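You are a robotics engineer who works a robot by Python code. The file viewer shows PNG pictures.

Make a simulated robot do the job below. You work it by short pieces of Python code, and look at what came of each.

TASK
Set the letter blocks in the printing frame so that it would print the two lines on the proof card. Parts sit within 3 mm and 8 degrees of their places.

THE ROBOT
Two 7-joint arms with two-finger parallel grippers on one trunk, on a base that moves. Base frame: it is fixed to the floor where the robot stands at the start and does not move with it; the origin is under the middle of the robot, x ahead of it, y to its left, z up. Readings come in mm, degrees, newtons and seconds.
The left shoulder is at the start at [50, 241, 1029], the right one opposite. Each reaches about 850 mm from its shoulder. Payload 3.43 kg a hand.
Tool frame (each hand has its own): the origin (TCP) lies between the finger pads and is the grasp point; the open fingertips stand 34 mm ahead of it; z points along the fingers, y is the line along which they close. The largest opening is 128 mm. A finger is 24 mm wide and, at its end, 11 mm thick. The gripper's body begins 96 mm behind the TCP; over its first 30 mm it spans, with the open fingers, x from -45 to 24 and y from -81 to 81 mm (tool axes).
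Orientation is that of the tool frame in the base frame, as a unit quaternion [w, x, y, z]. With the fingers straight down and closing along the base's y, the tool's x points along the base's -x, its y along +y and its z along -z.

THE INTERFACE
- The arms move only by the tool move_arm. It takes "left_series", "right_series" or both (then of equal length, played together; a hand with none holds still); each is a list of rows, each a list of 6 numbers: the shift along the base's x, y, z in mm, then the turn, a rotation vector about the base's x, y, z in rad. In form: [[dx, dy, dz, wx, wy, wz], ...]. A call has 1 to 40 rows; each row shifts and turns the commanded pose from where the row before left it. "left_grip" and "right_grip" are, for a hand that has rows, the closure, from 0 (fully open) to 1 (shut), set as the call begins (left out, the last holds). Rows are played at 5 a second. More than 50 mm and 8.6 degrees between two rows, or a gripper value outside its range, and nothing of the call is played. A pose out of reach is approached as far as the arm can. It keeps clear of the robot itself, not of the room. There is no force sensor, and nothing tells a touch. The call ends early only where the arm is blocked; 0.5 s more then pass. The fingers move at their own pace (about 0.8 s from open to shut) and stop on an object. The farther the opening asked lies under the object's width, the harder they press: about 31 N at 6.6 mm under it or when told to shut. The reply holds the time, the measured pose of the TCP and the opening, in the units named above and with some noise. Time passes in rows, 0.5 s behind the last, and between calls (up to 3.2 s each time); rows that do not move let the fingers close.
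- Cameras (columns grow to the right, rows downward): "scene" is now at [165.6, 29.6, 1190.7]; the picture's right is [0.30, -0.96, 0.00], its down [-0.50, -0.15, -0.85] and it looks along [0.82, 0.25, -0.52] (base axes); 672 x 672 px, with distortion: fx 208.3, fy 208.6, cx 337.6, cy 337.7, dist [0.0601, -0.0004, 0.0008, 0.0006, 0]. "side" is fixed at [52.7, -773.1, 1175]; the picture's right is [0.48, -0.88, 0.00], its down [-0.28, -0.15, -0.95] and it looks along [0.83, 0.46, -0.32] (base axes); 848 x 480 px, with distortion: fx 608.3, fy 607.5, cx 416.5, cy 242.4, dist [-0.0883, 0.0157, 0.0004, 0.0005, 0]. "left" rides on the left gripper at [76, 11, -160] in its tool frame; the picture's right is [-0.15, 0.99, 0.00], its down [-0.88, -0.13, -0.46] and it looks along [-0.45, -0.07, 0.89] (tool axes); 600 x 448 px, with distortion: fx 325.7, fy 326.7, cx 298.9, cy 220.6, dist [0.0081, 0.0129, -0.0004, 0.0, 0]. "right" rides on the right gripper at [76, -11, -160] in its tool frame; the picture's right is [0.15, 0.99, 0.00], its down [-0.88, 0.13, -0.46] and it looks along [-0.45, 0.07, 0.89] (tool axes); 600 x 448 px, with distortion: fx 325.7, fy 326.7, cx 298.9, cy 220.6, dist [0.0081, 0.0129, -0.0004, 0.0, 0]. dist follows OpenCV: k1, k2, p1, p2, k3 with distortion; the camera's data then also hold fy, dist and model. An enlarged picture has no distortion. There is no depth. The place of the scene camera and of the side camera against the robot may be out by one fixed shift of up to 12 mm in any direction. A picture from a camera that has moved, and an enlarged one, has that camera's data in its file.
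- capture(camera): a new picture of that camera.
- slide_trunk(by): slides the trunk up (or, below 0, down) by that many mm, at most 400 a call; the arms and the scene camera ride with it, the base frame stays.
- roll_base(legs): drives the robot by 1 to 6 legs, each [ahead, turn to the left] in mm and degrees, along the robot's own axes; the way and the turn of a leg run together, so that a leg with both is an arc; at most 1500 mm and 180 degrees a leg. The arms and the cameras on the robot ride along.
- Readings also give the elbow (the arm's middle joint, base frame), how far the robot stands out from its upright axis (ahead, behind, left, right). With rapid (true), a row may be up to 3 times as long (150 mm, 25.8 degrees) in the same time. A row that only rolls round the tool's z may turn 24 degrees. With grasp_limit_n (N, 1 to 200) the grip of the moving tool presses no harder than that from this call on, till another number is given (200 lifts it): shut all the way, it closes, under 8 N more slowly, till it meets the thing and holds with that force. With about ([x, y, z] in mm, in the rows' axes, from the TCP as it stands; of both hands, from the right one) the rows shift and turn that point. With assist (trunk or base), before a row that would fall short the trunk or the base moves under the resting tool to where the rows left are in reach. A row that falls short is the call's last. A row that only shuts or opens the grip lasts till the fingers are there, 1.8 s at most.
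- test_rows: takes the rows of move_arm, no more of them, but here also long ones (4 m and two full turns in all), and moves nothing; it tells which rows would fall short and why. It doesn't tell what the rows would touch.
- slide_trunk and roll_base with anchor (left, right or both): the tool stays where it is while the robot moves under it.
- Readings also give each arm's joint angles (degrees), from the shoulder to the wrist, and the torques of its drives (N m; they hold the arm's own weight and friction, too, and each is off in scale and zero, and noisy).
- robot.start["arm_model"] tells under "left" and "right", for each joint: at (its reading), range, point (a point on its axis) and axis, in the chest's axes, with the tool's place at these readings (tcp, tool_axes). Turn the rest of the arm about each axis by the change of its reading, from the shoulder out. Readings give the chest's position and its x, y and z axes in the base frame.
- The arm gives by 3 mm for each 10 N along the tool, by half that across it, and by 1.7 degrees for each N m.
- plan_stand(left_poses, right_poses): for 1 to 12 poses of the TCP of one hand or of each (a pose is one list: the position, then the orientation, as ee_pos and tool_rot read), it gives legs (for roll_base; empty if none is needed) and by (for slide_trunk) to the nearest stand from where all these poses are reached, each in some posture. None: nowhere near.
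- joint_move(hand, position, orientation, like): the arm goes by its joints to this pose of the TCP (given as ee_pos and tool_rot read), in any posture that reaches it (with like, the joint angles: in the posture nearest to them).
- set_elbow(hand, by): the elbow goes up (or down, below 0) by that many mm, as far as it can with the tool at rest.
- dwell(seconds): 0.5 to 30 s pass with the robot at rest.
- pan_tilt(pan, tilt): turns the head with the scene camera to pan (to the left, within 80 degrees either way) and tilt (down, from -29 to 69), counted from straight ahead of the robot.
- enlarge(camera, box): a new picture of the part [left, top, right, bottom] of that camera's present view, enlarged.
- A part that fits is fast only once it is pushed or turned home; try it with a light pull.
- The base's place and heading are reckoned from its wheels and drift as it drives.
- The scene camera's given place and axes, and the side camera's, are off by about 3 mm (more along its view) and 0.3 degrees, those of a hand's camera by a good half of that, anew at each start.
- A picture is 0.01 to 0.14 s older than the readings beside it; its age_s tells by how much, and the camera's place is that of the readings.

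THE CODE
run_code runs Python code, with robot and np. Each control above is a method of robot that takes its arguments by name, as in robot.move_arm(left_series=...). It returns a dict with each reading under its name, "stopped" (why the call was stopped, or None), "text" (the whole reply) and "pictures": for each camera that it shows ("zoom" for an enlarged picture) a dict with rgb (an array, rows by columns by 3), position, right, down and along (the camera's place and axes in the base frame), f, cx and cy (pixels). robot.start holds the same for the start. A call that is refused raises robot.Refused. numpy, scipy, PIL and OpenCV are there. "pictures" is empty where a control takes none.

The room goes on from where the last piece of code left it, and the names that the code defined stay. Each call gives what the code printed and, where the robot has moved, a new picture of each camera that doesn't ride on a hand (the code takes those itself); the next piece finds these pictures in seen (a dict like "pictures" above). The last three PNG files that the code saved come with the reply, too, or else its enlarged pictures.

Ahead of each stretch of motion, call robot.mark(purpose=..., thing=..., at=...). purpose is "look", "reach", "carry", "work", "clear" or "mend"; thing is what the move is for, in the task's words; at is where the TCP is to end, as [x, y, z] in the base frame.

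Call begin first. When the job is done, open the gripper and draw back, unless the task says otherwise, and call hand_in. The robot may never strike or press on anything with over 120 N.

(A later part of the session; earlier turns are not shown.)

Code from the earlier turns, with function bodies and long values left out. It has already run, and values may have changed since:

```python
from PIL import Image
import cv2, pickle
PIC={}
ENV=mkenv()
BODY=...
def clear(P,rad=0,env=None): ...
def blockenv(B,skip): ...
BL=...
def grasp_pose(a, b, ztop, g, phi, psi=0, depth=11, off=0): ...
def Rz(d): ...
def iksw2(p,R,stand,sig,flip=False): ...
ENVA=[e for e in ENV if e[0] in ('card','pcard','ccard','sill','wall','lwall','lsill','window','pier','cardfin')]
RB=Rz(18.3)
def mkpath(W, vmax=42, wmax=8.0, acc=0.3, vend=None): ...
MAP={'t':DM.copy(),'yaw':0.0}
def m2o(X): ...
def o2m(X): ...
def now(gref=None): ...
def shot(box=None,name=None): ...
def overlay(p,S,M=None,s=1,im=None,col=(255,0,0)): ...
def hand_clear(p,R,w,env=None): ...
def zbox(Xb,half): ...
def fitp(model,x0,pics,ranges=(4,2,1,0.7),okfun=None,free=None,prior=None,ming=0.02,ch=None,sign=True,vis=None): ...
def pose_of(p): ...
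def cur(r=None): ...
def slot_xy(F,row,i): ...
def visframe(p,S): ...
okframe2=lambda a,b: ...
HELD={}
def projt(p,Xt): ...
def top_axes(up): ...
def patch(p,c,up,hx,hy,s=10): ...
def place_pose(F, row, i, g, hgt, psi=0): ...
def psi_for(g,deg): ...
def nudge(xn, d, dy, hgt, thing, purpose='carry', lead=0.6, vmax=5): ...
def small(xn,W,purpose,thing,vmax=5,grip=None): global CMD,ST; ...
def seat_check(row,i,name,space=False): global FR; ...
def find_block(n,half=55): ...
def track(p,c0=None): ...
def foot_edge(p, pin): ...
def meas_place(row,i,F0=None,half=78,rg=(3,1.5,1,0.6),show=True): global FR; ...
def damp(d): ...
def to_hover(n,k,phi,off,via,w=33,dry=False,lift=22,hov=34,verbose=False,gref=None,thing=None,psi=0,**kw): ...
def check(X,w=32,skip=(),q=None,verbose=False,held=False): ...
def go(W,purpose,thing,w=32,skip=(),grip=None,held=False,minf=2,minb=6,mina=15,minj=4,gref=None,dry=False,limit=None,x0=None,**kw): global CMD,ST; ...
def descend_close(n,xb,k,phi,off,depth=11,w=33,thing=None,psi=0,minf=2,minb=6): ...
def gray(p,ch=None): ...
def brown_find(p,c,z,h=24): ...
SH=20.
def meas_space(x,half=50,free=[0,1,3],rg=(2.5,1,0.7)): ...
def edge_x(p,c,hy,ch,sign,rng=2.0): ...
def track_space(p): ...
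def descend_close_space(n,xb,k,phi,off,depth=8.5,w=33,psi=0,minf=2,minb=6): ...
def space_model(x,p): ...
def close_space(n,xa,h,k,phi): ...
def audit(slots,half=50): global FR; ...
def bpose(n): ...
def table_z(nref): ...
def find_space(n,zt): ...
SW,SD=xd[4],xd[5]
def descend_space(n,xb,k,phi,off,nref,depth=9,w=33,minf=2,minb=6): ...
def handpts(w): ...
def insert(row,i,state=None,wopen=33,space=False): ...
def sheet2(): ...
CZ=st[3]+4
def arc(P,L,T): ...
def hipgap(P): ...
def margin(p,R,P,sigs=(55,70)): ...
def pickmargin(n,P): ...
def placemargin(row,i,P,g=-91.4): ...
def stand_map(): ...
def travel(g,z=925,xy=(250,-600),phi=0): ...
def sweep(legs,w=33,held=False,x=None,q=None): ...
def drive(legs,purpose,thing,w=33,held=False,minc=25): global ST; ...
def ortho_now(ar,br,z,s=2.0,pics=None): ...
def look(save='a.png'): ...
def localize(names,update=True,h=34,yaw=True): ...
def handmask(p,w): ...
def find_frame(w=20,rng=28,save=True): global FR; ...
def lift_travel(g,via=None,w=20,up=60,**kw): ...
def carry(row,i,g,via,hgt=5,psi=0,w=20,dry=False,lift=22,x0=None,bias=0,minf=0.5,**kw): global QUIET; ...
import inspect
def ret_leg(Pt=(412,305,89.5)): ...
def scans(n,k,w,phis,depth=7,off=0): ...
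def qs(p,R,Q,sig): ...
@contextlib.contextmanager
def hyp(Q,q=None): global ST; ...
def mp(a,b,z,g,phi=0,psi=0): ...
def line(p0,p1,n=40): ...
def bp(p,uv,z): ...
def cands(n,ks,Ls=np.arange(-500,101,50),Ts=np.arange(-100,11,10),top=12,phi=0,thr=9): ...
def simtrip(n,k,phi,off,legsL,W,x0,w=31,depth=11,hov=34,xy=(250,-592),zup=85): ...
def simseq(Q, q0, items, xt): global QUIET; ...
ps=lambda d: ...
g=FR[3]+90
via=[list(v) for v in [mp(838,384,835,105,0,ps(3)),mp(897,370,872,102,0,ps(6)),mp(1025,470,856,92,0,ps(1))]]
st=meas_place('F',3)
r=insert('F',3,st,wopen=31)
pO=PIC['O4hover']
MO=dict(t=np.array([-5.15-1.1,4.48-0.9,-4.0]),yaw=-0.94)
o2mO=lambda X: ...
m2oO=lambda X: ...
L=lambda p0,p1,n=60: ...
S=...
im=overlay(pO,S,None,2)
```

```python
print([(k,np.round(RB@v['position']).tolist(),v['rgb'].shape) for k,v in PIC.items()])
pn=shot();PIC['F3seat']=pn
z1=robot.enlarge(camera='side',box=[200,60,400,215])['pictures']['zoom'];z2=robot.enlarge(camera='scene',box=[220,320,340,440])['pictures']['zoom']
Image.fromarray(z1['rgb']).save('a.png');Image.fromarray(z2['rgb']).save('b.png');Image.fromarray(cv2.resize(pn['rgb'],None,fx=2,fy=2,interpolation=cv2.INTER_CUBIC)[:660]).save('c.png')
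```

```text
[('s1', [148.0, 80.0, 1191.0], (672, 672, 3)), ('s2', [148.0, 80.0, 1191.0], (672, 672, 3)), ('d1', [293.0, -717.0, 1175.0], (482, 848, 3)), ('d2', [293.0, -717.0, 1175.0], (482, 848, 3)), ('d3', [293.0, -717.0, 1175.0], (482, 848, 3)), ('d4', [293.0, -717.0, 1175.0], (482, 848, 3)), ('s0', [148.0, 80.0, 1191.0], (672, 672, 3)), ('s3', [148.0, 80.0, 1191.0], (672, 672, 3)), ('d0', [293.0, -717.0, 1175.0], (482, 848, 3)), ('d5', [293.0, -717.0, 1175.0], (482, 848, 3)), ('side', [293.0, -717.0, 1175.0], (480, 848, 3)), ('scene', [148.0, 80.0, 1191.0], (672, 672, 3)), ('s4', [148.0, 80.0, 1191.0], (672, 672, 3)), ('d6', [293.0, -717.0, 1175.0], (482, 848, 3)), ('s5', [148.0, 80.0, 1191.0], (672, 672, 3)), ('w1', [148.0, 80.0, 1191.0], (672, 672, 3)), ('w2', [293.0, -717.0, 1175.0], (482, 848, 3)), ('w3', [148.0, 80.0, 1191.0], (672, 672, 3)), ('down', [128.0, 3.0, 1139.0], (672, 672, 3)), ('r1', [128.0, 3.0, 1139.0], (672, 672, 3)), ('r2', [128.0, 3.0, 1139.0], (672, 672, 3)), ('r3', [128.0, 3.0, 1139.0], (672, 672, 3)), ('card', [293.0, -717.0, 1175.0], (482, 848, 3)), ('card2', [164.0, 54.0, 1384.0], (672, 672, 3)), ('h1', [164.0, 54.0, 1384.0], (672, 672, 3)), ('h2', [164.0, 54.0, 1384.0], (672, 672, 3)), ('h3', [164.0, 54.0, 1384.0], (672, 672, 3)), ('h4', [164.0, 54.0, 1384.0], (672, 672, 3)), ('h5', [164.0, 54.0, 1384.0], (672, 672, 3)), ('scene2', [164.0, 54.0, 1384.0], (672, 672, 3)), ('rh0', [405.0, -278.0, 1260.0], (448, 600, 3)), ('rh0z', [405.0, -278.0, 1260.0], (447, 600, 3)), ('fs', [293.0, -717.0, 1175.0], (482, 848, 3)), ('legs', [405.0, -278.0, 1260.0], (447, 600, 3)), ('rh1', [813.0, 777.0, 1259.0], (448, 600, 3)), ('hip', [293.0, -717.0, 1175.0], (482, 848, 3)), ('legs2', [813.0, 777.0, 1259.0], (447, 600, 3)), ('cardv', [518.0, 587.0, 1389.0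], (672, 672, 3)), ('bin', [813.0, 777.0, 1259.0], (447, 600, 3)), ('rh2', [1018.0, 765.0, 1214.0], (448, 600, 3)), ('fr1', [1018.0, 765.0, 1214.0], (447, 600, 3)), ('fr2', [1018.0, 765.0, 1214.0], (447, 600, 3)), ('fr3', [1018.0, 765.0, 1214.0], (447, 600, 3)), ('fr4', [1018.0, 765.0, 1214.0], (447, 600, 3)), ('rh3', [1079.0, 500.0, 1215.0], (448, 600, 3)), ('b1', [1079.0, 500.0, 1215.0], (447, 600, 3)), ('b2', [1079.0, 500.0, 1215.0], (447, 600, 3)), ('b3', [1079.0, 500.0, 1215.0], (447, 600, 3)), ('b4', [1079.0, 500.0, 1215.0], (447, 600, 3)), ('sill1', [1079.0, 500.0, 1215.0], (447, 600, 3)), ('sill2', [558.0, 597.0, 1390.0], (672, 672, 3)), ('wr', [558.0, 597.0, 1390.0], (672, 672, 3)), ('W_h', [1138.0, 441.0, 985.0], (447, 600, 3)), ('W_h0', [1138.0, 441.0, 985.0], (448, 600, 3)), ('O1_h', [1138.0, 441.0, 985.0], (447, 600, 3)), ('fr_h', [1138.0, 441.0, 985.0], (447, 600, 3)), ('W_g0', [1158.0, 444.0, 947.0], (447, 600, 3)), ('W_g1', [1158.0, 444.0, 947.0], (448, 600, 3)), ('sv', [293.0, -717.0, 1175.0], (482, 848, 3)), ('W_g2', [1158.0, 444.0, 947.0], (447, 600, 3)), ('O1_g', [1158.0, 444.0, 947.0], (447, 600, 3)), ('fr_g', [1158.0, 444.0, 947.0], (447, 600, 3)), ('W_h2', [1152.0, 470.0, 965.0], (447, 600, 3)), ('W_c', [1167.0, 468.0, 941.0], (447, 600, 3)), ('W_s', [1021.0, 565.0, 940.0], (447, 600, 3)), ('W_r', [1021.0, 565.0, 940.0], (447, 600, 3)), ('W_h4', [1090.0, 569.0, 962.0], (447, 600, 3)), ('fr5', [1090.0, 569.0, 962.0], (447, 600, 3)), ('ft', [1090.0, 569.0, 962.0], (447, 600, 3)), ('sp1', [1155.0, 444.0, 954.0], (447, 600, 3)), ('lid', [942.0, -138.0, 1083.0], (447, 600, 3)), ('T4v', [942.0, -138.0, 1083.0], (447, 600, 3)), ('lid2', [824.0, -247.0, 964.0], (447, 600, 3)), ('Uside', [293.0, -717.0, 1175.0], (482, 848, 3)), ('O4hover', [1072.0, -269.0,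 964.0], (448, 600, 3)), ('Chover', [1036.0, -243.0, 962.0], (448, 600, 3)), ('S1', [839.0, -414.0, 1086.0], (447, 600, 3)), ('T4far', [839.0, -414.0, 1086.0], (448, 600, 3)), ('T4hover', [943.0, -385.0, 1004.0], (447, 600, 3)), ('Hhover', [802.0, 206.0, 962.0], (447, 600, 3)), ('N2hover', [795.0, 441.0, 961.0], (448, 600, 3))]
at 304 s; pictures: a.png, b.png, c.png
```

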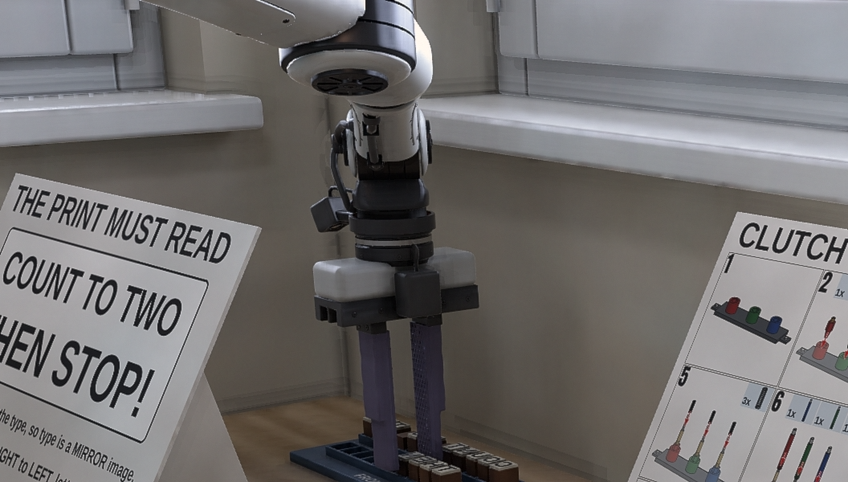

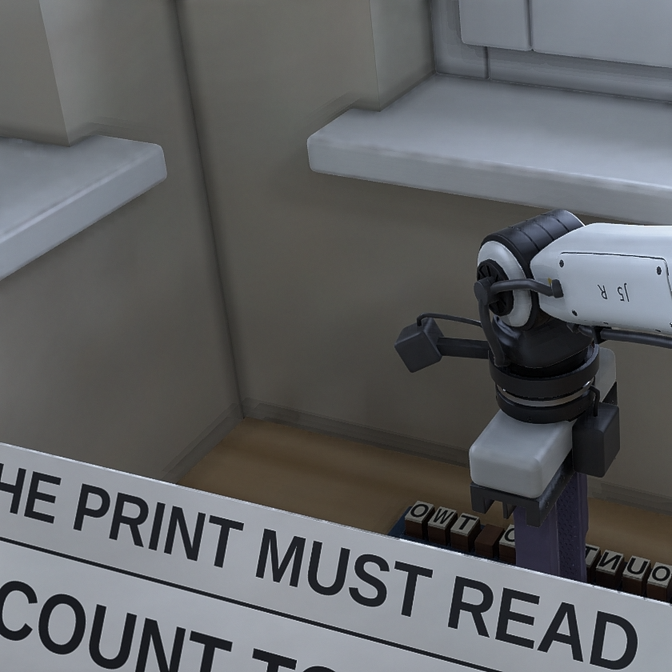

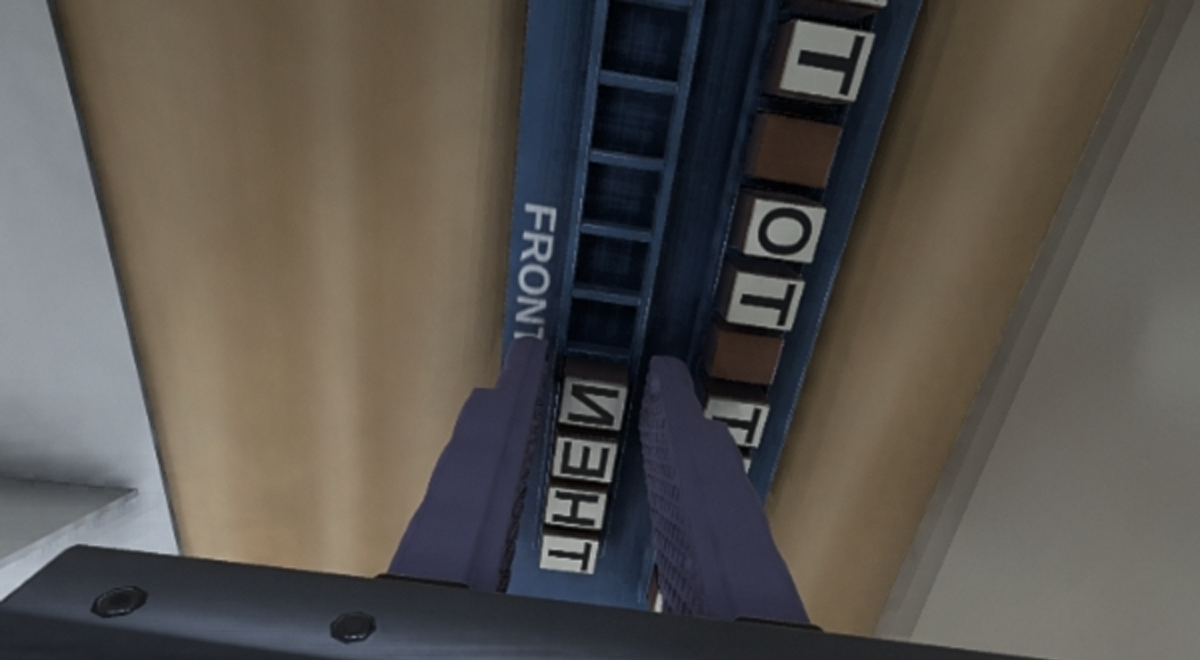

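```python
z2=dict(z2)
for nm,uv in [('sill front corner',(309,137)),('sill end at wall',(352,108)),('reveal foot',(381,111)),('sill front far',(660,183))]:
    print(nm,o2m(bp(z2,uv,1037-4.7)).round(1))
print('table corner',o2m(bp(z2,(243,417),722)).round(1))
def bpd(p,uv,z):
    K=np.array([[325.7,0,298.9],[0,326.7,220.6],[0,0,1]]);u=cv2.undistortPoints(np.array([[uv]],float),K,np.array([0.0081,0.0129,-0.0004,0,0]))[0,0]
    d=RB@(np.array(p['along'])+np.array(p['right'])*u[0]+np.array(p['down'])*u[1]);c=RB@p['position'];return c+d*(z-c[2])/d[2]
print('table edge here',[o2m(bpd(pn,uv,722)).round(1) for uv in [(575,0),(500,180),(442,312)]])
print('table edge near blank',[o2mO(bpd(pO,uv,722.5)).round(1) for uv in [(86,10),(90,90),(93,180)]])
z3=robot.enlarge(camera='scene',box=[265,330,305,370])['pictures']['zoom'];Image.fromarray(z3['rgb']).save('a.png')
```

```text
sill front corner [1195.9  855.4 1038.1]
sill end at wall [1255.5  855.2 1038.1]
reveal foot [1257.1  830.2 1038.1]
sill front far [1202.5  582.4 1038.1]
table corner [1232.8  987.9  727.8]
table edge here [array([1229.6,  737.3,  727.8]), array([1232.2,  634.5,  727.8]), array([1230.8,  512.5,  727.8])]
table edge near blank [array([1215.8, -244. ,  726.5]), array([1216.4, -196.9,  726.5]), array([1217.9, -129.5,  726.5])]
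at 304 s; pictures: a.png
```

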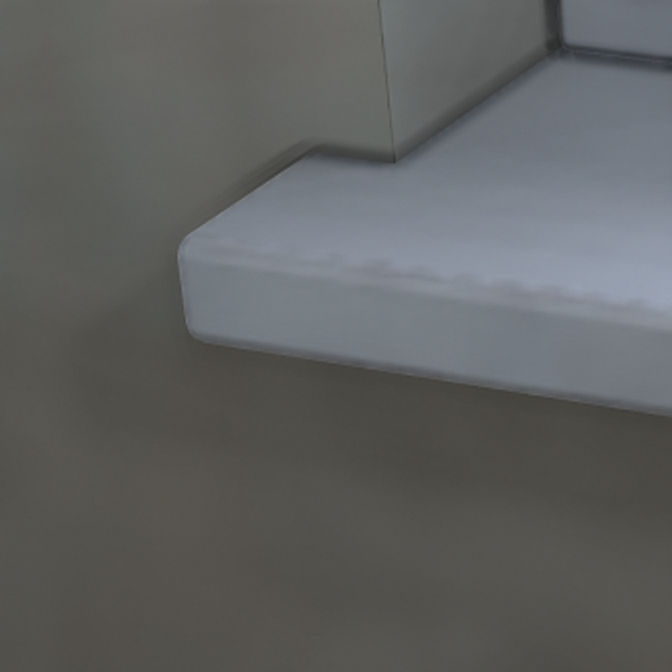

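```python
def setenv(name,new):
    for E in (ENV,ENVA):
        for i,e in enumerate(E):
            if e[0]==name: E[i]=new
piv=np.array([1231,650,0.]);Rw=Rz(-1.03)
for nm,sh in (('wall',7),('sill',0),('window',0)):
    e=[e for e in ENV if e[0]==nm][0]
    if abs(e[3][1,0])<1e-6: setenv(nm,(nm,'b',piv+Rw@(e[2]+[sh,0,0]-piv),Rw@e[3],e[4]))
a,b,al_=BL['sp3'];env=ENV+blockenv(BL,['sp3']);res=[]
for dg in (0,4,8):
    for phi in (10,13,16,19):
        for psi in (0,4,6,8):
            g=al_+90+dg;s=psi_for(g,psi);p,R=grasp_pose(a,b,747,g,phi,s,depth=8,off=2.8)
            c=[hand_clear(p-R[:,2]*d,R,30,env)[1] for d in (0,15,30)]
            res.append((min(v[0] for v in c),dg,phi,psi,c))
for r in sorted(res,key=lambda r:-r[0])[:26]: print(r)
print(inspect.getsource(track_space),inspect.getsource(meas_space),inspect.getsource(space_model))
```

```text
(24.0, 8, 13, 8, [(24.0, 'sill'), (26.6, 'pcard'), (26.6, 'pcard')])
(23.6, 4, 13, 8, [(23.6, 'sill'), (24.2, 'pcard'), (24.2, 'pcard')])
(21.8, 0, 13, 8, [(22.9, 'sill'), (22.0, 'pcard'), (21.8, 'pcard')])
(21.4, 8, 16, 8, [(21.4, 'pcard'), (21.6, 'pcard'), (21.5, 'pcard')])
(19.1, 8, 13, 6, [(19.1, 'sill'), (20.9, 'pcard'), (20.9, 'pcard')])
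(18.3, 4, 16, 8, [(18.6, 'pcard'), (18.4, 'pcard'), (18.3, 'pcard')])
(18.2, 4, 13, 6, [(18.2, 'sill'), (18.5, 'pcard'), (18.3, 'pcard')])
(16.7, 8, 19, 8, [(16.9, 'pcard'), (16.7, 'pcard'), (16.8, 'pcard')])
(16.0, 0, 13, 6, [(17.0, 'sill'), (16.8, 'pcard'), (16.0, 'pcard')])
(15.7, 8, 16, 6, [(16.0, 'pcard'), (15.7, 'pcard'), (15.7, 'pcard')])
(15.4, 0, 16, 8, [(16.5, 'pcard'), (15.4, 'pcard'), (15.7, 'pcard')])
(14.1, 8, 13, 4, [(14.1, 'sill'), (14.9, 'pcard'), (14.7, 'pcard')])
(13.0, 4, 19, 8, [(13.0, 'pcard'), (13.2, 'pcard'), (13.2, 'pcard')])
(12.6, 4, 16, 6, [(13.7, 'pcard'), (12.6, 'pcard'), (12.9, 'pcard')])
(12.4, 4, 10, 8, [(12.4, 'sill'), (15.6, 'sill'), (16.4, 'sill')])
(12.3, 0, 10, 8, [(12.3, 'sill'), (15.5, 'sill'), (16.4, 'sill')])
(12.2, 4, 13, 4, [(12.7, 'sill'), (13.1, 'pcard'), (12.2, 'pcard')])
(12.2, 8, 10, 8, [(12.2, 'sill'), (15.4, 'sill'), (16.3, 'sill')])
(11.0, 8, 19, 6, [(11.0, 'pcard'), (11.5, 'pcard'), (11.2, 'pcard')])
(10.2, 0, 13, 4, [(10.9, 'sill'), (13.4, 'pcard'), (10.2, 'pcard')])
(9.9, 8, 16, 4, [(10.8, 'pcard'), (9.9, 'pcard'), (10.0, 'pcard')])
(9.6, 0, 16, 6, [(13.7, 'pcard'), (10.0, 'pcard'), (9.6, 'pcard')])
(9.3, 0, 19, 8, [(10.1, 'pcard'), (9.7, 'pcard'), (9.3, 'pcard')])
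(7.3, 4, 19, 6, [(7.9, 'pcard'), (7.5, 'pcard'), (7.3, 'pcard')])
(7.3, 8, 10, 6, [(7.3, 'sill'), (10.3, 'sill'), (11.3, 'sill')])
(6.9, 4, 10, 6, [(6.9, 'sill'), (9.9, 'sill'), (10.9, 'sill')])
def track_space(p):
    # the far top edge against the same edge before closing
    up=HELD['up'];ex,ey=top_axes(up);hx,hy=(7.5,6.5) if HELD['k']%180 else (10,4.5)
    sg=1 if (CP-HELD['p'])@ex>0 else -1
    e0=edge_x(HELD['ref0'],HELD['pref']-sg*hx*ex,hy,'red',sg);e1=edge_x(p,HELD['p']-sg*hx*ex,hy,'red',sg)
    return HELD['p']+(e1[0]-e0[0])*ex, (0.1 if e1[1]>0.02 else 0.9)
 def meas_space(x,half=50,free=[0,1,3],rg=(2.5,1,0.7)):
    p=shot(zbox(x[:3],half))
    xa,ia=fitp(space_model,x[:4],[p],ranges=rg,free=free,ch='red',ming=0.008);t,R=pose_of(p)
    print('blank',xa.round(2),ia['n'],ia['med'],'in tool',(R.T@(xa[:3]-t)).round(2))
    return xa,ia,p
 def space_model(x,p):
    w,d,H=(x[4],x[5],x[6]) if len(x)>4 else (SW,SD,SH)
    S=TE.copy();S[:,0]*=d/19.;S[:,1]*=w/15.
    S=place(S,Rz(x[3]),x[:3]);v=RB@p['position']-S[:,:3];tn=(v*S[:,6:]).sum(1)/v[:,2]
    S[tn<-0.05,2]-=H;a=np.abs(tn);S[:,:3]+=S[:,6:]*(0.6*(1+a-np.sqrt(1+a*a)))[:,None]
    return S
at 304 s; pictures: none, as the robot has not moved
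```

```python
g=al_+90
for phi,psi in [(15,2),(16,2),(17,0),(17,2),(18,0),(18,2),(15,3),(16,3)]:
    p,R=grasp_pose(a,b,747,g,phi,psi_for(g,psi),depth=8,off=2.5);print(phi,psi,[hand_clear(p-R[:,2]*d,R,30,env)[1] for d in (0,5,10)],[clear(BODY@R.T+p,0,[e])[0] for e in env if e[0] in('wall','pcard')])
p,R=grasp_pose(a,b,747,g,16.5,psi_for(g,2),depth=8,off=2.5);P=stand_map();res=[]
for L in np.arange(-650,-99,50):
    for T in np.arange(-70,1,10):
        Q=arc(P,L,T)
        if min(hipgap(arc(P,L*f,T*f)) for f in (0.25,0.5,0.75,1))<35: continue
        q,E=iksw2(p,R,(Q[0],Q[1],Q[2],CZ),50)
        if q is not None and q[3]>28: res.append((int(L),int(T),Q.round().tolist(),q.round().tolist()))
for r in res: print(r)
```

```text
15 2 [(11.8, 'sill'), (12.5, 'sill'), (12.9, 'pcard')] [16.0, 18.5]
16 2 [(15.3, 'sill'), (13.3, 'pcard'), (10.8, 'pcard')] [17.8, 16.1]
17 0 [(12.8, 'sill'), (12.5, 'pcard'), (9.0, 'pcard')] [16.1, 15.9]
17 2 [(13.8, 'pcard'), (10.8, 'pcard'), (8.3, 'pcard')] [19.6, 13.8]
18 0 [(13.7, 'pcard'), (10.7, 'pcard'), (7.2, 'pcard')] [17.8, 13.7]
18 2 [(11.5, 'pcard'), (8.4, 'pcard'), (5.9, 'pcard')] [21.4, 11.5]
15 3 [(14.8, 'sill'), (14.6, 'pcard'), (11.3, 'pcard')] [17.8, 18.0]
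16 3 [(16.0, 'pcard'), (12.5, 'pcard'), (9.0, 'pcard')] [19.6, 16.0]
(-650, 0, [381.0, -392.0, 88.0], [8.0, 86.0, -53.0, 55.0, -85.0, 51.0, -79.0])
(-600, -10, [331.0, -337.0, 78.0], [56.0, 71.0, -101.0, 32.0, -75.0, 53.0, -97.0])
(-600, 0, [383.0, -342.0, 88.0], [-69.0, 83.0, 24.0, 61.0, -89.0, 49.0, -79.0])
(-550, -10, [337.0, -288.0, 78.0], [43.0, 80.0, -88.0, 44.0, -80.0, 50.0, -95.0])
(-550, 0, [385.0, -292.0, 88.0], [97.0, 104.0, -142.0, 65.0, -91.0, 47.0, -82.0])
(-500, -10, [343.0, -238.0, 78.0], [-7.0, 85.0, -37.0, 51.0, -83.0, 48.0, -95.0])
(-500, 0, [387.0, -242.0, 88.0], [93.0, 111.0, -139.0, 68.0, -93.0, 45.0, -85.0])
(-450, -20, [311.0, -180.0, 68.0], [52.0, 71.0, -97.0, 29.0, -72.0, 51.0, -112.0])
(-450, -10, [349.0, -188.0, 78.0], [-60.0, 81.0, 16.0, 55.0, -85.0, 46.0, -97.0])
(-450, 0, [389.0, -192.0, 88.0], [92.0, 117.0, -138.0, 68.0, -93.0, 43.0, -91.0])
(-400, -20, [322.0, -132.0, 68.0], [37.0, 79.0, -82.0, 38.0, -76.0, 48.0, -111.0])
(-400, -10, [356.0, -139.0, 78.0], [106.0, 104.0, -150.0, 57.0, -85.0, 44.0, -101.0])
(-400, 0, [390.0, -142.0, 88.0], [93.0, 122.0, -138.0, 67.0, -91.0, 42.0, -98.0])
(-350, -20, [332.0, -83.0, 68.0], [0.0, 82.0, -44.0, 43.0, -77.0, 46.0, -113.0])
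(-350, -10, [362.0, -89.0, 78.0], [102.0, 110.0, -146.0, 56.0, -84.0, 43.0, -107.0])
(-350, 0, [392.0, -92.0, 88.0], [94.0, 127.0, -138.0, 63.0, -88.0, 41.0, -107.0])
(-300, -20, [343.0, -34.0, 68.0], [-40.0, 81.0, -4.0, 45.0, -77.0, 44.0, -118.0])
(-300, -10, [368.0, -40.0, 78.0], [101.0, 114.0, -145.0, 54.0, -82.0, 42.0, -115.0])
(-300, 0, [394.0, -42.0, 88.0], [95.0, 130.0, -139.0, 58.0, -83.0, 40.0, -118.0])
(-250, -20, [353.0, 14.0, 68.0], [-56.0, 77.0, 12.0, 44.0, -75.0, 43.0, -125.0])
(-250, -10, [374.0, 10.0, 78.0], [102.0, 118.0, -145.0, 50.0, -77.0, 41.0, -125.0])
(-250, 0, [396.0, 8.0, 88.0], [98.0, 133.0, -141.0, 50.0, -76.0, 40.0, -131.0])
(-200, -30, [347.0, 69.0, 58.0], [17.0, 78.0, -61.0, 29.0, -67.0, 46.0, -136.0])
(-200, -20, [363.0, 63.0, 68.0], [-60.0, 73.0, 17.0, 40.0, -71.0, 43.0, -133.0])
(-200, -10, [380.0, 59.0, 78.0], [105.0, 121.0, -147.0, 42.0, -71.0, 42.0, -138.0])
(-200, 0, [398.0, 58.0, 88.0], [103.0, 134.0, -143.0, 37.0, -67.0, 42.0, -147.0])
(-150, -20, [374.0, 112.0, 68.0], [-58.0, 70.0, 16.0, 33.0, -66.0, 44.0, -145.0])
(-150, -10, [387.0, 109.0, 78.0], [-68.0, 58.0, 28.0, 29.0, -62.0, 44.0, -153.0])
at 304 s; pictures: none, as the robot has not moved
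```

```python
def sp3path(xs,xt):
    # xs: blank pose in odometry (top centre, yaw)
    g=xs[3]+90;out=[]
    for (dz,db,da,phi,psi) in [(75,-2,-62,9,8),(26,0,-3,14,7.5),(11,0,0,15,5),(0,0,0,16,2)]:
        s=psi_for(g,psi);p,R=grasp_pose(xs[0]+da,xs[1]+db,xs[2]+dz,g,phi,s,depth=8,off=2.5);out.append(np.r_[p,g-(6 if dz>50 else 0),phi,s])
    return out
x0=now(88)
W=[x0+[0,0,24,0,0,0],list(mp(1055,565,845,92)),travel(115,xy=(250,-592))]
X=go(W,'reach','',x0=x0,dry='silent');o=check(X,31)
xs=np.r_[m2o([a,b,747]),al_+MAP['yaw']]
for legs in ([[-450,-10]],[[-400,-12]],[[-350,-18]],[[-500,-5]]):
    print('---',legs);sweep(legs,31,x=X[-1],q=o[-1]);Q=arc(stand_map(),*legs[0])
    with hyp(Q,o[-1]):
        xt=np.array(travel(115+legs[0][1],xy=(250,-592)));Wp=sp3path(xs,xt)
        X2=mkpath([xt]+Wp,vmax=20,wmax=4);o2=check(X2,30,['sp3'])
with hyp(arc(stand_map(),-450,-10),o[-1]):
    xt=np.array(travel(105,xy=(250,-592)));X2=mkpath([xt]+sp3path(xs,xt),vmax=15,wmax=3);check(X2,30,['sp3'],verbose=True)
```

```text
rows 10 fing (4.1, 'set_F3', 0) body (44.2, 'sill', 3) arm (66.8, 'sill', 1)  jmargin (34, 2) minJ6 62 q [ 40. 113. -67. 104. -77.  62. -37.] sig 60
--- [[-450, -10]]
sweep [(75.5, 'pcard'), (52.6, 'card'), (175.2, 'card'), (578.8, 'lsill'), (62, 'hip')] end [ 349. -188.   78.] hand [981. -68. 931.]
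rows 21 fing (23.0, 'tray', 17) body (13.1, 'pcard', 19) arm (37.1, 'sill', 21)  jmargin (25, 2) minJ6 33 q [  52.   90. -114.   54.  -63.   37. -102.] sig 30
--- [[-400, -12]]
sweep [(73.4, 'pcard'), (52.6, 'card'), (175.2, 'card'), (578.8, 'lsill'), (62, 'hip')] end [ 349. -138.   76.] hand [984. -40. 931.]
rows 22 fing (23.0, 'tray', 18) body (13.0, 'pcard', 20) arm (37.5, 'sill', 22)  jmargin (22, 3) minJ6 32 q [  59.   91. -125.   53.  -57.   35. -110.] sig 26
--- [[-350, -18]]
sweep [(68.8, 'pcard'), (52.6, 'card'), (175.2, 'card'), (578.8, 'lsill'), (61, 'hip')] end [338. -84.  70.] hand [980. -53. 931.]
rows 22 fing (22.9, 'tray', 18) body (13.1, 'pcard', 20) arm (39.2, 'sill', 22)  jmargin (26, 2) minJ6 34 q [  56.   86. -121.   45.  -52.   37. -119.] sig 27
--- [[-500, -5]]
sweep [(76.2, 'card'), (52.6, 'card'), (175.2, 'card'), (578.8, 'lsill'), (62, 'hip')] end [ 365. -241.   83.] hand [983. -66. 931.]
rows 21 fing (23.0, 'tray', 17) body (13.1, 'pcard', 19) arm (35.3, 'sill', 21)  jmargin (23, 2) minJ6 32 q [  51.   94. -114.   59.  -67.   36.  -94.] sig 30
0 [959. -92. 925. 105.   0.   0.] (99.9, 'pcard') (119.3, 'sill') (207.5, 'sill') [ 40. 113. -67. 104. -77.  62. -37.] sig 60 0
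1 [959. -94. 925. 105.   0.  -0.] (99.1, 'pcard') (118.8, 'sill') (207.2, 'sill') [ 40. 114. -68. 104. -77.  62. -37.] sig 60 0
2 [ 961. -100.  924.  106.    0.   -0.] (96.8, 'pcard') (117.2, 'sill') (206.6, 'sill') [ 40. 114. -69. 104. -77.  61. -39.] sig 59 0
3 [ 964. -110.  922.  107.    0.   -1.] (92.8, 'pcard') (114.4, 'sill') (205.2, 'sill') [ 40. 116. -70. 105. -77.  59. -41.] sig 58 0
4 [ 969. -123.  920.  108.    1.   -2.] (87.2, 'pcard') (110.6, 'sill') (203.0, 'sill') [ 40. 117. -73. 105. -77.  57. -44.] sig 56 0
5 [ 974. -137.  917.  110.    1.   -2.] (81.0, 'pcard') (106.4, 'sill') (200.3, 'sill') [ 41. 119. -75. 105. -77.  55. -47.] sig 54 0
6 [ 979. -150.  914.  112.    1.   -3.] (74.4, 'pcard') (101.9, 'sill') (197.0, 'sill') [ 41. 120. -77. 105. -77.  54. -50.] sig 53 0
7 [ 985. -163.  911.  113.    2.   -4.] (68.4, 'pcard') (97.2, 'sill') (193.1, 'sill') [ 42. 121. -80. 104. -77.  52. -54.] sig 51 0
8 [ 991. -176.  907.  115.    2.   -4.] (64.4, 'pcard') (92.1, 'sill') (188.6, 'sill') [ 42. 121. -82. 104. -77.  50. -57.] sig 50 0
9 [ 998. -188.  903.  116.    3.   -5.] (61.3, 'pcard') (86.7, 'sill') (183.5, 'sill') [ 43. 122. -84. 103. -77.  48. -60.] sig 48 0
10 [1005. -200.  898.  118.    3.   -5.] (57.9, 'pcard') (80.9, 'sill') (177.6, 'sill') [ 43. 122. -86. 102. -77.  47. -64.] sig 47 0
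11 [1012. -211.  893.  119.    4.   -6.] (56.2, 'pcard') (74.7, 'sill') (171.1, 'sill') [ 44. 122. -89. 100. -76.  45. -67.] sig 46 0
12 [1021. -222.  887.  121.    4.   -6.] (56.9, 'pcard') (68.5, 'sill') (163.7, 'sill') [ 45. 122. -91.  99. -76.  43. -71.] sig 45 0
13 [1029. -232.  881.  123.    5.   -7.] (59.8, 'pcard') (62.4, 'sill') (155.5, 'sill') [ 45. 121. -93.  97. -76.  42. -74.] sig 44 0
14 [1039. -240.  874.  124.    6.   -7.] (64.5, 'pcard') (55.7, 'sill') (146.4, 'sill') [ 46. 120. -95.  94. -76.  41. -78.] sig 43 0
15 [1049. -247.  866.  126.    6.   -8.] (68.5, 'pcard') (49.0, 'sill') (136.4, 'sill') [ 47. 119. -97.  92. -75.  39. -81.] sig 42 0
16 [1060. -253.  858.  128.    7.   -8.] (67.3, 'tray') (42.3, 'sill') (125.6, 'sill') [ 48. 117. -99.  89. -75.  38. -85.] sig 42 0
17 [1071. -256.  849.  130.    8.   -8.] (58.4, 'tray') (35.1, 'sill') (114.2, 'sill') [  49.  115. -101.   86.  -74.   37.  -88.] sig 41 0
18 [1083. -257.  840.  131.    9.   -8.] (49.8, 'tray') (28.1, 'sill') (102.5, 'sill') [  50.  113. -102.   82.  -73.   37.  -90.] sig 40 0
19 [1095. -257.  832.  133.   10.   -8.] (42.1, 'tray') (20.6, 'sill') (90.6, 'sill') [  51.  111. -104.   79.  -72.   36.  -93.] sig 40 0
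20 [1107. -256.  824.  134.   11.   -8.] (34.9, 'tray') (17.6, 'sill') (78.9, 'sill') [  52.  108. -105.   75.  -71.   36.  -96.] sig 39 0
21 [1118. -255.  815.  136.   12.   -8.] (27.6, 'tray') (23.2, 'sill') (67.6, 'sill') [  52.  105. -107.   71.  -70.   35.  -99.] sig 38 0
22 [1129. -254.  806.  137.   13.   -8.] (23.1, 'tray') (24.6, 'pcard') (57.5, 'sill') [  53.  102. -109.   67.  -68.   34. -102.] sig 37 0
23 [1137. -253.  794.  137.   14.   -8.] (24.2, 'tray') (20.5, 'pcard') (50.0, 'sill') [  53.   99. -111.   63.  -66.   33. -103.] sig 35 0
24 [1141. -252.  780.  137.   15.   -6.] (24.3, 'wall') (13.9, 'pcard') (43.9, 'sill') [  53.   95. -113.   59.  -64.   34. -103.] sig 32 0
25 [1142. -251.  771.  137.   15.   -4.] (23.7, 'wall') (13.9, 'pcard') (39.9, 'sill') [  52.   93. -114.   56.  -64.   36. -103.] sig 31 0
26 [1143. -250.  767.  137.   16.   -2.] (23.3, 'tray') (15.9, 'sill') (37.7, 'sill') [  52.   91. -114.   54.  -63.   37. -102.] sig 31 0
27 [1143. -250.  766.  137.   16.   -2.] (23.0, 'tray') (15.3, 'sill') (37.0, 'sill') [  52.   90. -114.   54.  -63.   37. -102.] sig 30 0
rows 27 fing (23.0, 'tray', 27) body (13.9, 'pcard', 24) arm (37.0, 'sill', 27)  jmargin (25, 2) minJ6 33 q [  52.   90. -114.   54.  -63.   37. -102.] sig 30
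at 304 s; pictures: none, as the robot has not moved
```

```python
go(W,'reach','blank block',x0=x0,minf=0.5,w=31)
drive([[-430,-10]],'reach','blank block')
p=look()
```

```text
rows 10 fing (4.1, 'set_F3', 0) body (44.2, 'sill', 3) arm (66.8, 'sill', 1)  jmargin (34, 2) minJ6 62 q [ 40. 113. -67. 104. -77.  62. -37.] sig 60
  t 306.1 err [ 1.8 -0.2  1.5  0.2 -0.1  0. ] w 30.8 q [ 44. 113. -70. 104. -79.  64. -37.] sig 63  
sweep [(73.7, 'pcard'), (55.1, 'card'), (176.4, 'card'), (579.6, 'lsill'), (61, 'hip')] end [ 353. -169.   78.] hand [985. -49. 932.]
drove t 308.8 None [] stand [ 350.2 -166.2   77.8]
[959. -68. 927.] [105.   -0.    0.1]
at 309 s; pictures: scene, side, a.png
```

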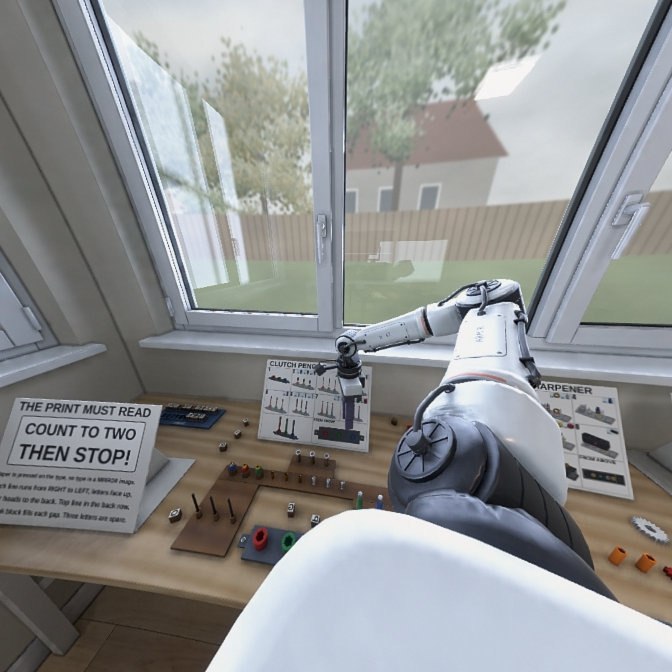

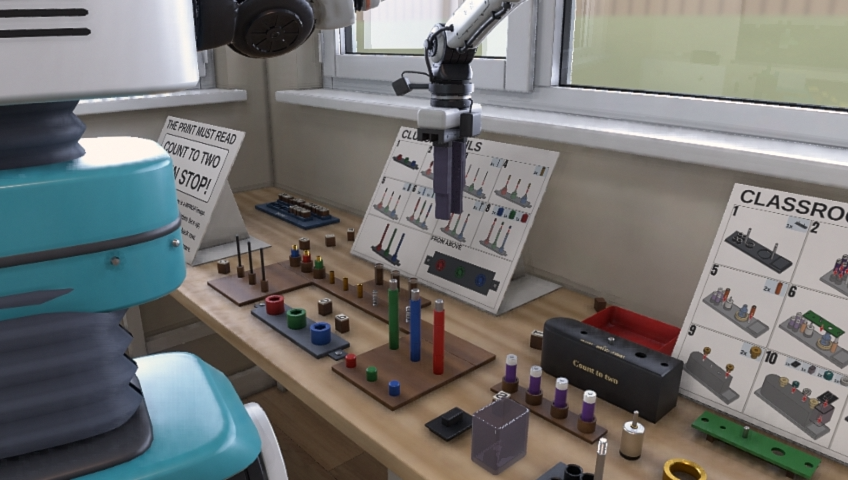

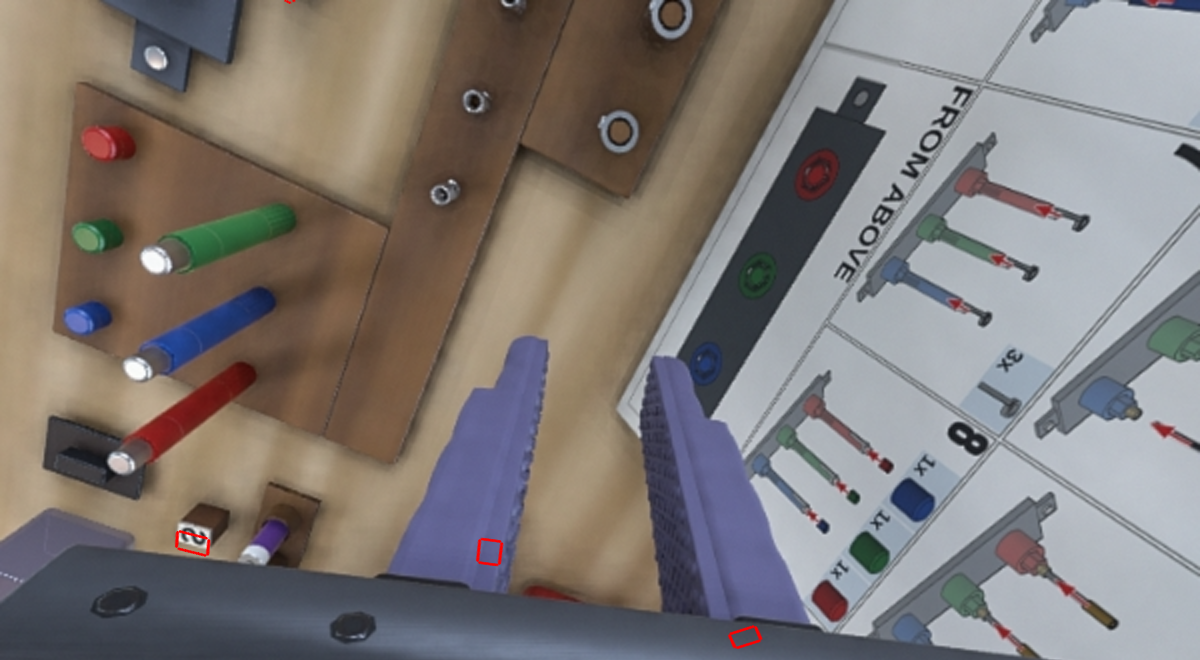

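```python
F=localize(['S'],update=False)
for nm,uv,z in [('pen0',(78,130),845),('pen1',(68.5,184),845),('pen2',(61,231),845),('btn0',(50.5,71),748),('btn1',(45.5,118),748),('btn2',(41,159),748),('cap2',(309,65.5),773),('cap1',(335.5,8),773),('pcard corner',(309,204),729)]:
    e=[e for e in ENV if e[0]==nm];print(nm,o2m(bpd(p,uv,z+MAP['t'][2]))[:2].round(1),e[0][2][:2] if e else '')
zs=robot.enlarge(camera='scene',box=[335,335,455,455])['pictures']['zoom'];zs=dict(zs);PIC['sillnear']=zs
sl=lambda a0,z,b0=-500,b1=100: np.array([m2o(piv+Rw@np.array([a0-1231,bb-650,z])) for bb in np.linspace(b0,b1,60)])
S_=np.vstack([sl(1187,1037),sl(1187,1006),sl(1231,727),line([1030,-128,727],[1183,-128,991])])
im=overlay(zs,S_,None,1.5);im=overlay(zs,np.r_[m2o([1177.8,-229.5,747])][None],None,1.5,im,(0,255,0));Image.fromarray(im).save('a.png')
```

```text
map [-20.3   3.8  -5.8] -1.26 stand [ 350.1 -171.8   77.8] resid {'S': [0.0, 0.0]}
pen0 [820.9 -96. ] [821. -97.]
pen1 [ 819.8 -143.3] [ 821. -145.]
pen2 [ 819.4 -190.8] [ 821. -193.]
btn0 [740.5 -94.8] [746. -97.]
btn1 [ 740.  -142.5] [ 746. -145.]
btn2 [ 739.5 -189.5] [ 746. -193.]
cap2 [960.9  14.3] [962.   12.4]
cap1 [962.5  61.6] [962.   60.4]
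pcard corner [1028.1 -123.8]
at 309 s; pictures: a.png
```

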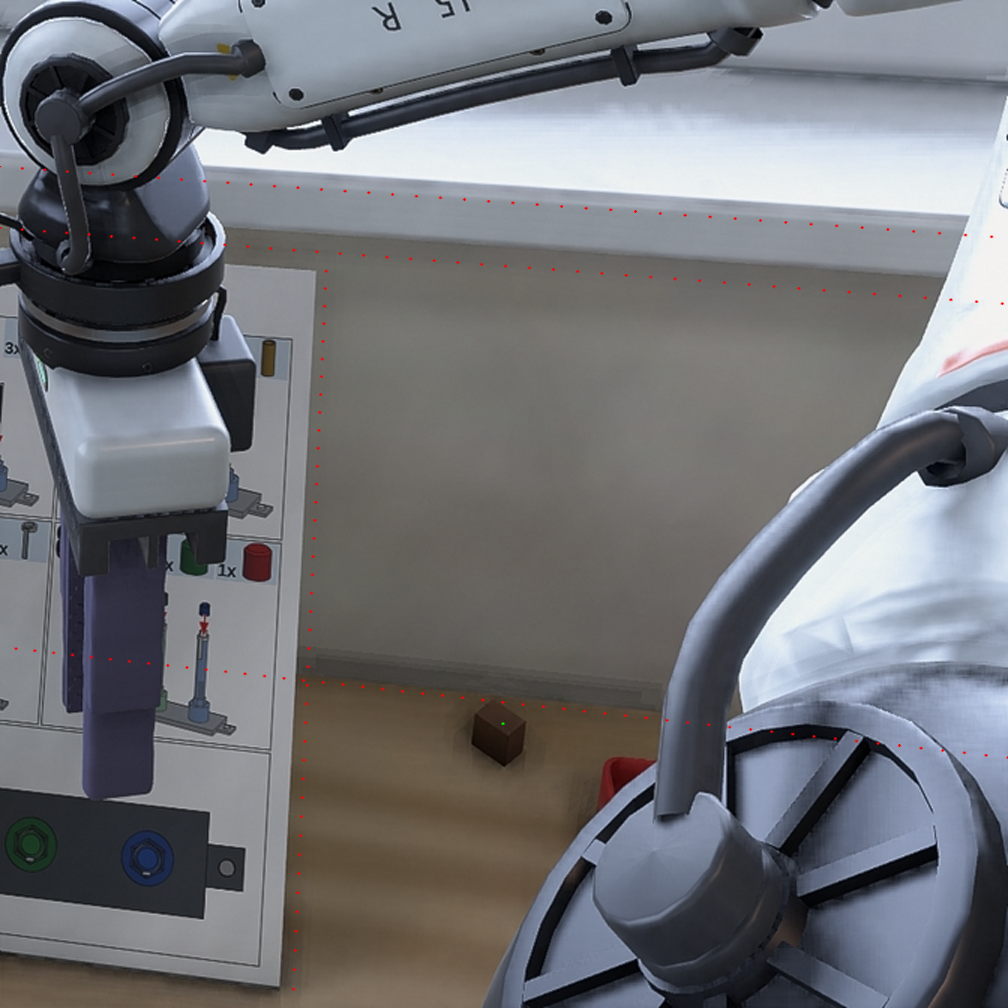

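```python
MAP['t'][1]+=1.2;MAP['t'][2]=-4.7
xs=np.r_[m2o([a,b,747]),al_+MAP['yaw']]
def sp3path(xs):
    g=xs[3]+90;out=[]
    for (dz,db,da,phi,psi) in [(78,-4,-66,11,8.5),(28,0,-3,14,8),(12,0,0,14.5,6),(0,0,0,15.5,2)]:
        s=psi_for(g,psi);p,R=grasp_pose(xs[0]+da,xs[1]+db,xs[2]+dz,g,phi,s,depth=8,off=2.5);out.append(np.r_[p,g-(6 if dz>50 else 0),phi,s])
    return out
Wp=sp3path(xs);xt=now(105)
check(mkpath([xt]+Wp,vmax=15,wmax=3),31,['sp3'])
go(Wp[:2],'reach','blank block',w=31,x0=xt,vend=0.12,minb=15,minf=10)
p=shot(zbox(xs[:3],55));PIC['sp3hover']=p;zside=robot.enlarge(camera='side',box=[480,90,720,330])['pictures']['zoom']
Image.fromarray(np.hstack([overlay(p,space_model(xs,p),None,1)[:447],shot()['rgb'][:447]])).save('a.png');Image.fromarray(zside['rgb']).save('b.png')
```

```text
rows 28 fing (22.5, 'tray', 28) body (13.5, 'sill', 28) arm (35.5, 'sill', 28)  jmargin (23, 2) minJ6 32 q [  59.   91. -123.   53.  -59.   36. -106.] sig 28
rows 14 fing (15.0, 'sp3', 14) body (21.4, 'pcard', 14) arm (51.3, 'sill', 14)  jmargin (23, 2) minJ6 32 q [  59.  101. -117.   64.  -66.   32. -105.] sig 35
  t 312.6 err [ 1.  -0.8  0.9  0.2 -0.2 -0. ] w 30.8 q [  58.  101. -116.   63.  -64.   32. -106.] sig 34
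at 313 s; pictures: scene, side, a.png, b.png
```

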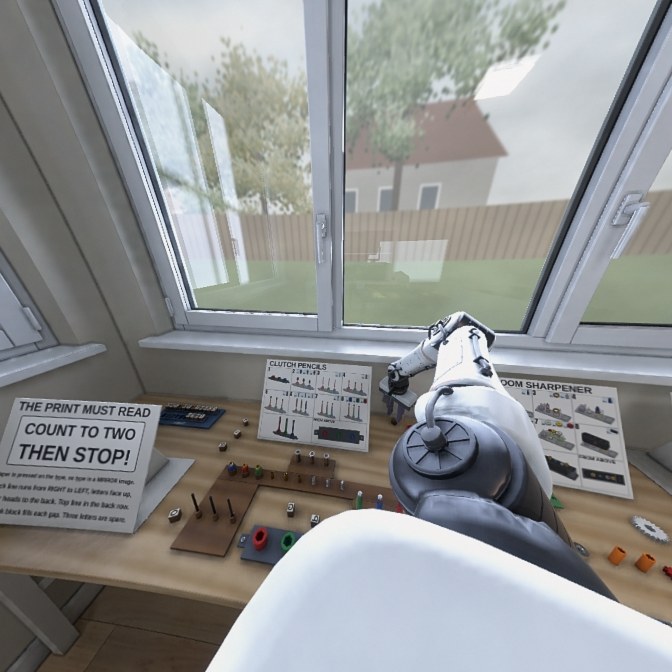

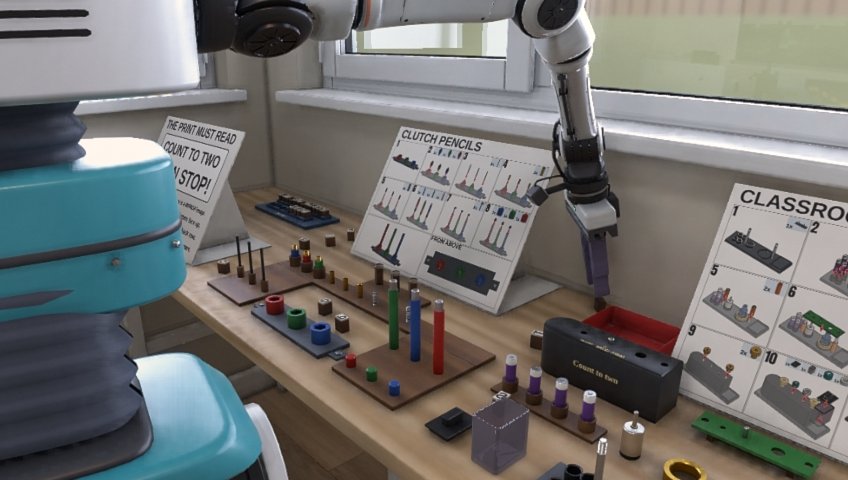

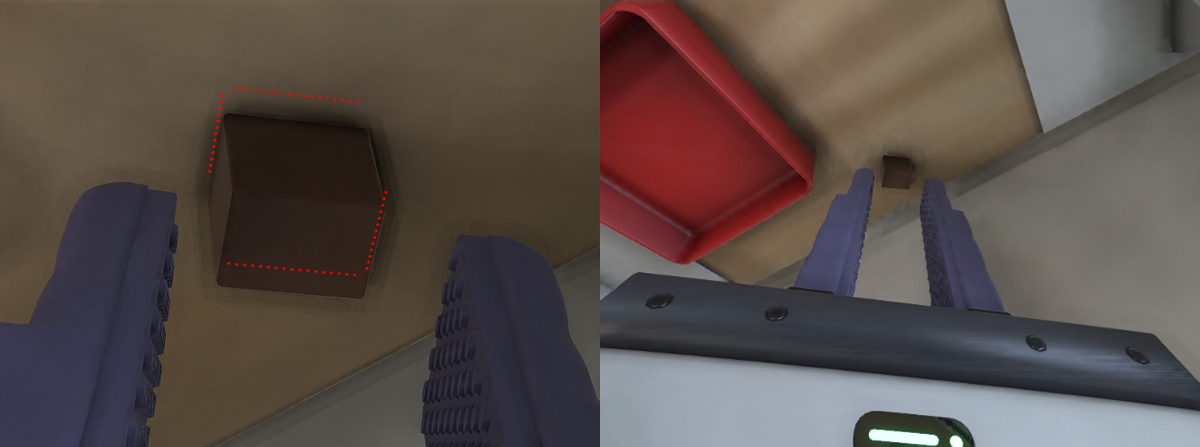

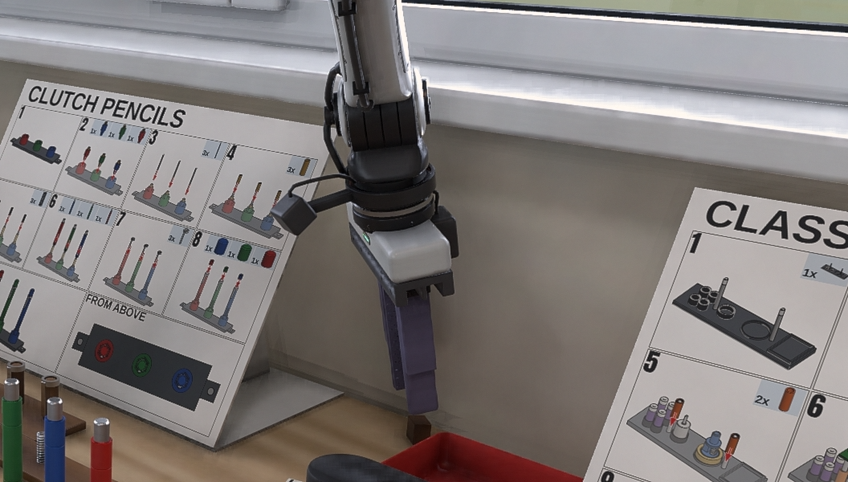

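```python
xh=np.array([np.cos(np.radians(xs[3]+90)),np.sin(np.radians(xs[3]+90)),0,0])
p=shot(zbox(xs[:3],50));PIC['sp3hover']=p
for fr in ([0,1,3],[0,1,2,3]):
    xa,ia=fitp(space_model,xs-4.5*xh,[p],ranges=(2,1.2,0.7),free=fr,ch='red',ming=0.008);print(xa.round(2),(xa-xs).round(2),ia['n'],ia['med'])
Image.fromarray(overlay(p,space_model(xa,p),ia['M'][0],2)).save('a.png');print(SW,SD,SH,pose_of(p)[0])
ph=shot();print('table edge',[o2m(bpd(ph,uv,722.3)).round(1) for uv in [(441,131),(360,173),(240,231)]])
```

```text
[1155.31 -252.51  742.3    47.  ] [ 3.09 -2.28  0.   -0.05] 60 0.06
[1155.8  -252.73  741.51   46.95] [ 3.57 -2.5  -0.79 -0.09] 59 0.023
14.89541220278691 19.976406291416897 20.0 [1139.21194504 -247.27058161  795.87380313]
table edge [array([1218.3, -129.3,  727. ]), array([1216.9, -193.5,  727. ]), array([1210.4, -305.7,  727. ])]
at 313 s; pictures: a.png
```

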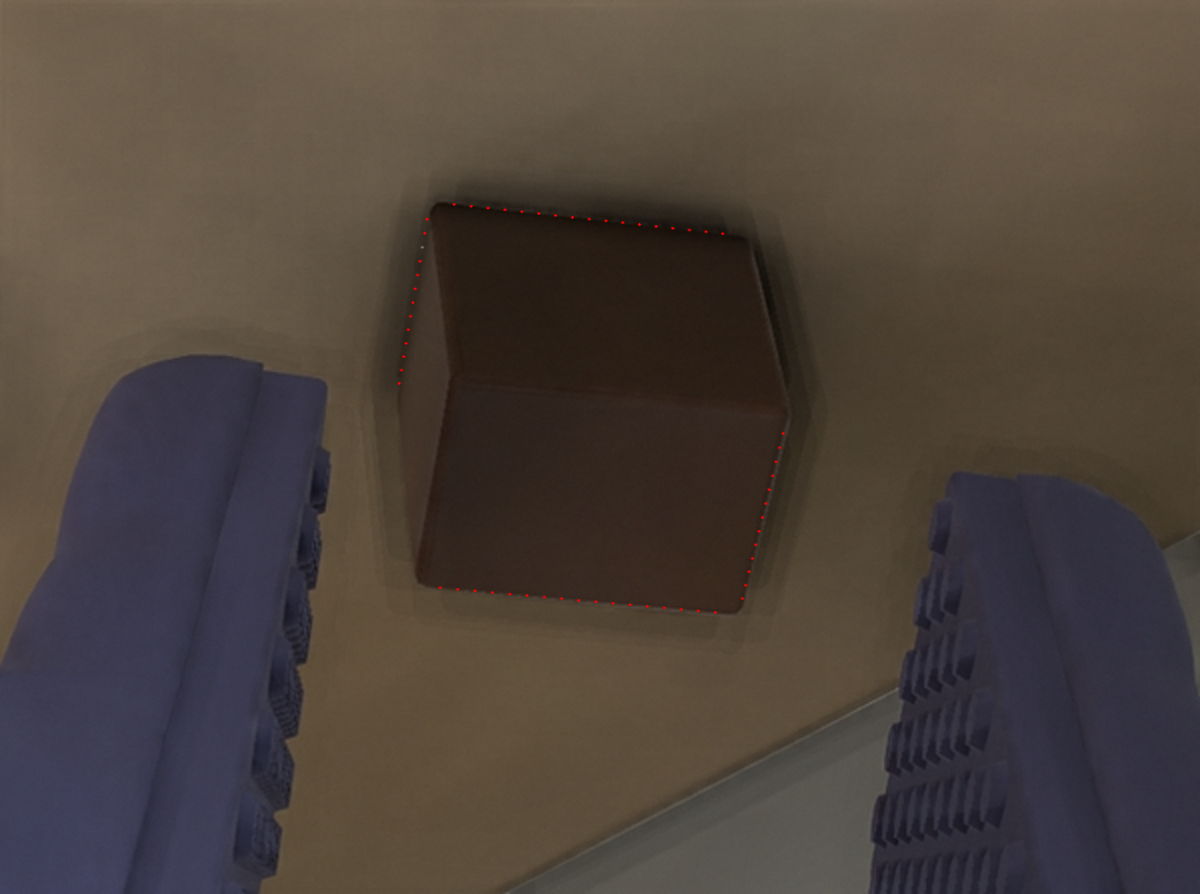

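```python
xs=np.array([1155.6,-252.6,741.9,47.0]);BL['sp3']=(*o2m(xs[:3])[:2].round(1),round(xs[3]-MAP['yaw'],1))
g=xs[3]+90;Wp=[]
for dz,phi,psi in [(12,14.8,6),(0,16,2)]:
    s=psi_for(g,psi);pp,R=grasp_pose(xs[0],xs[1],xs[2]+dz,g,phi,s,depth=8,off=2.5);Wp.append(np.r_[pp,g,phi,s])
go(Wp,'reach','blank block',w=31,skip=['sp3'],vmax=12,wmax=3,acc=0.5,minf=2,minb=10,x0=now(137))
t,R2=cur();pred=t+R2@(R.T@(xs[:3]-Wp[-1][:3]))
xa0,ia0,h=meas_space(np.r_[pred,xs[3]]);xa,ia,h=meas_space(xa0,free=[0,1,2,3],rg=(1.2,0.7))
zside=robot.enlarge(camera='side',box=[480,90,720,330])['pictures']['zoom']
Image.fromarray(overlay(h,space_model(xa,h),ia['M'][0],2)).save('a.png');Image.fromarray(zside['rgb']).save('b.png');print(now(137))
```

```text
rows 5 fing (19.8, 'wall', 3) body (11.9, 'sill', 5) arm (33.8, 'sill', 5)  jmargin (26, 3) minJ6 32 q [  56.   91. -121.   53.  -59.   36. -106.] sig 28
  t 313.9 err [-0.4 -0.3 -0.4 -0.2 -0.  -0. ] w 30.8 q [  55.   91. -120.   53.  -59.   36. -106.] sig 27  
blank [1156.21 -252.46  741.51   46.85] 59 0.055 in tool [-5.05  1.26 27.17]
blank [1156.97 -252.86  740.41   46.79] 59 0.018 in tool [-5.54  1.45 28.46]
[1145.7082081  -245.64829485  766.17574147  136.77557414   15.97852375   -2.03696677]
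at 314 s; pictures: scene, side, a.png, b.png
```

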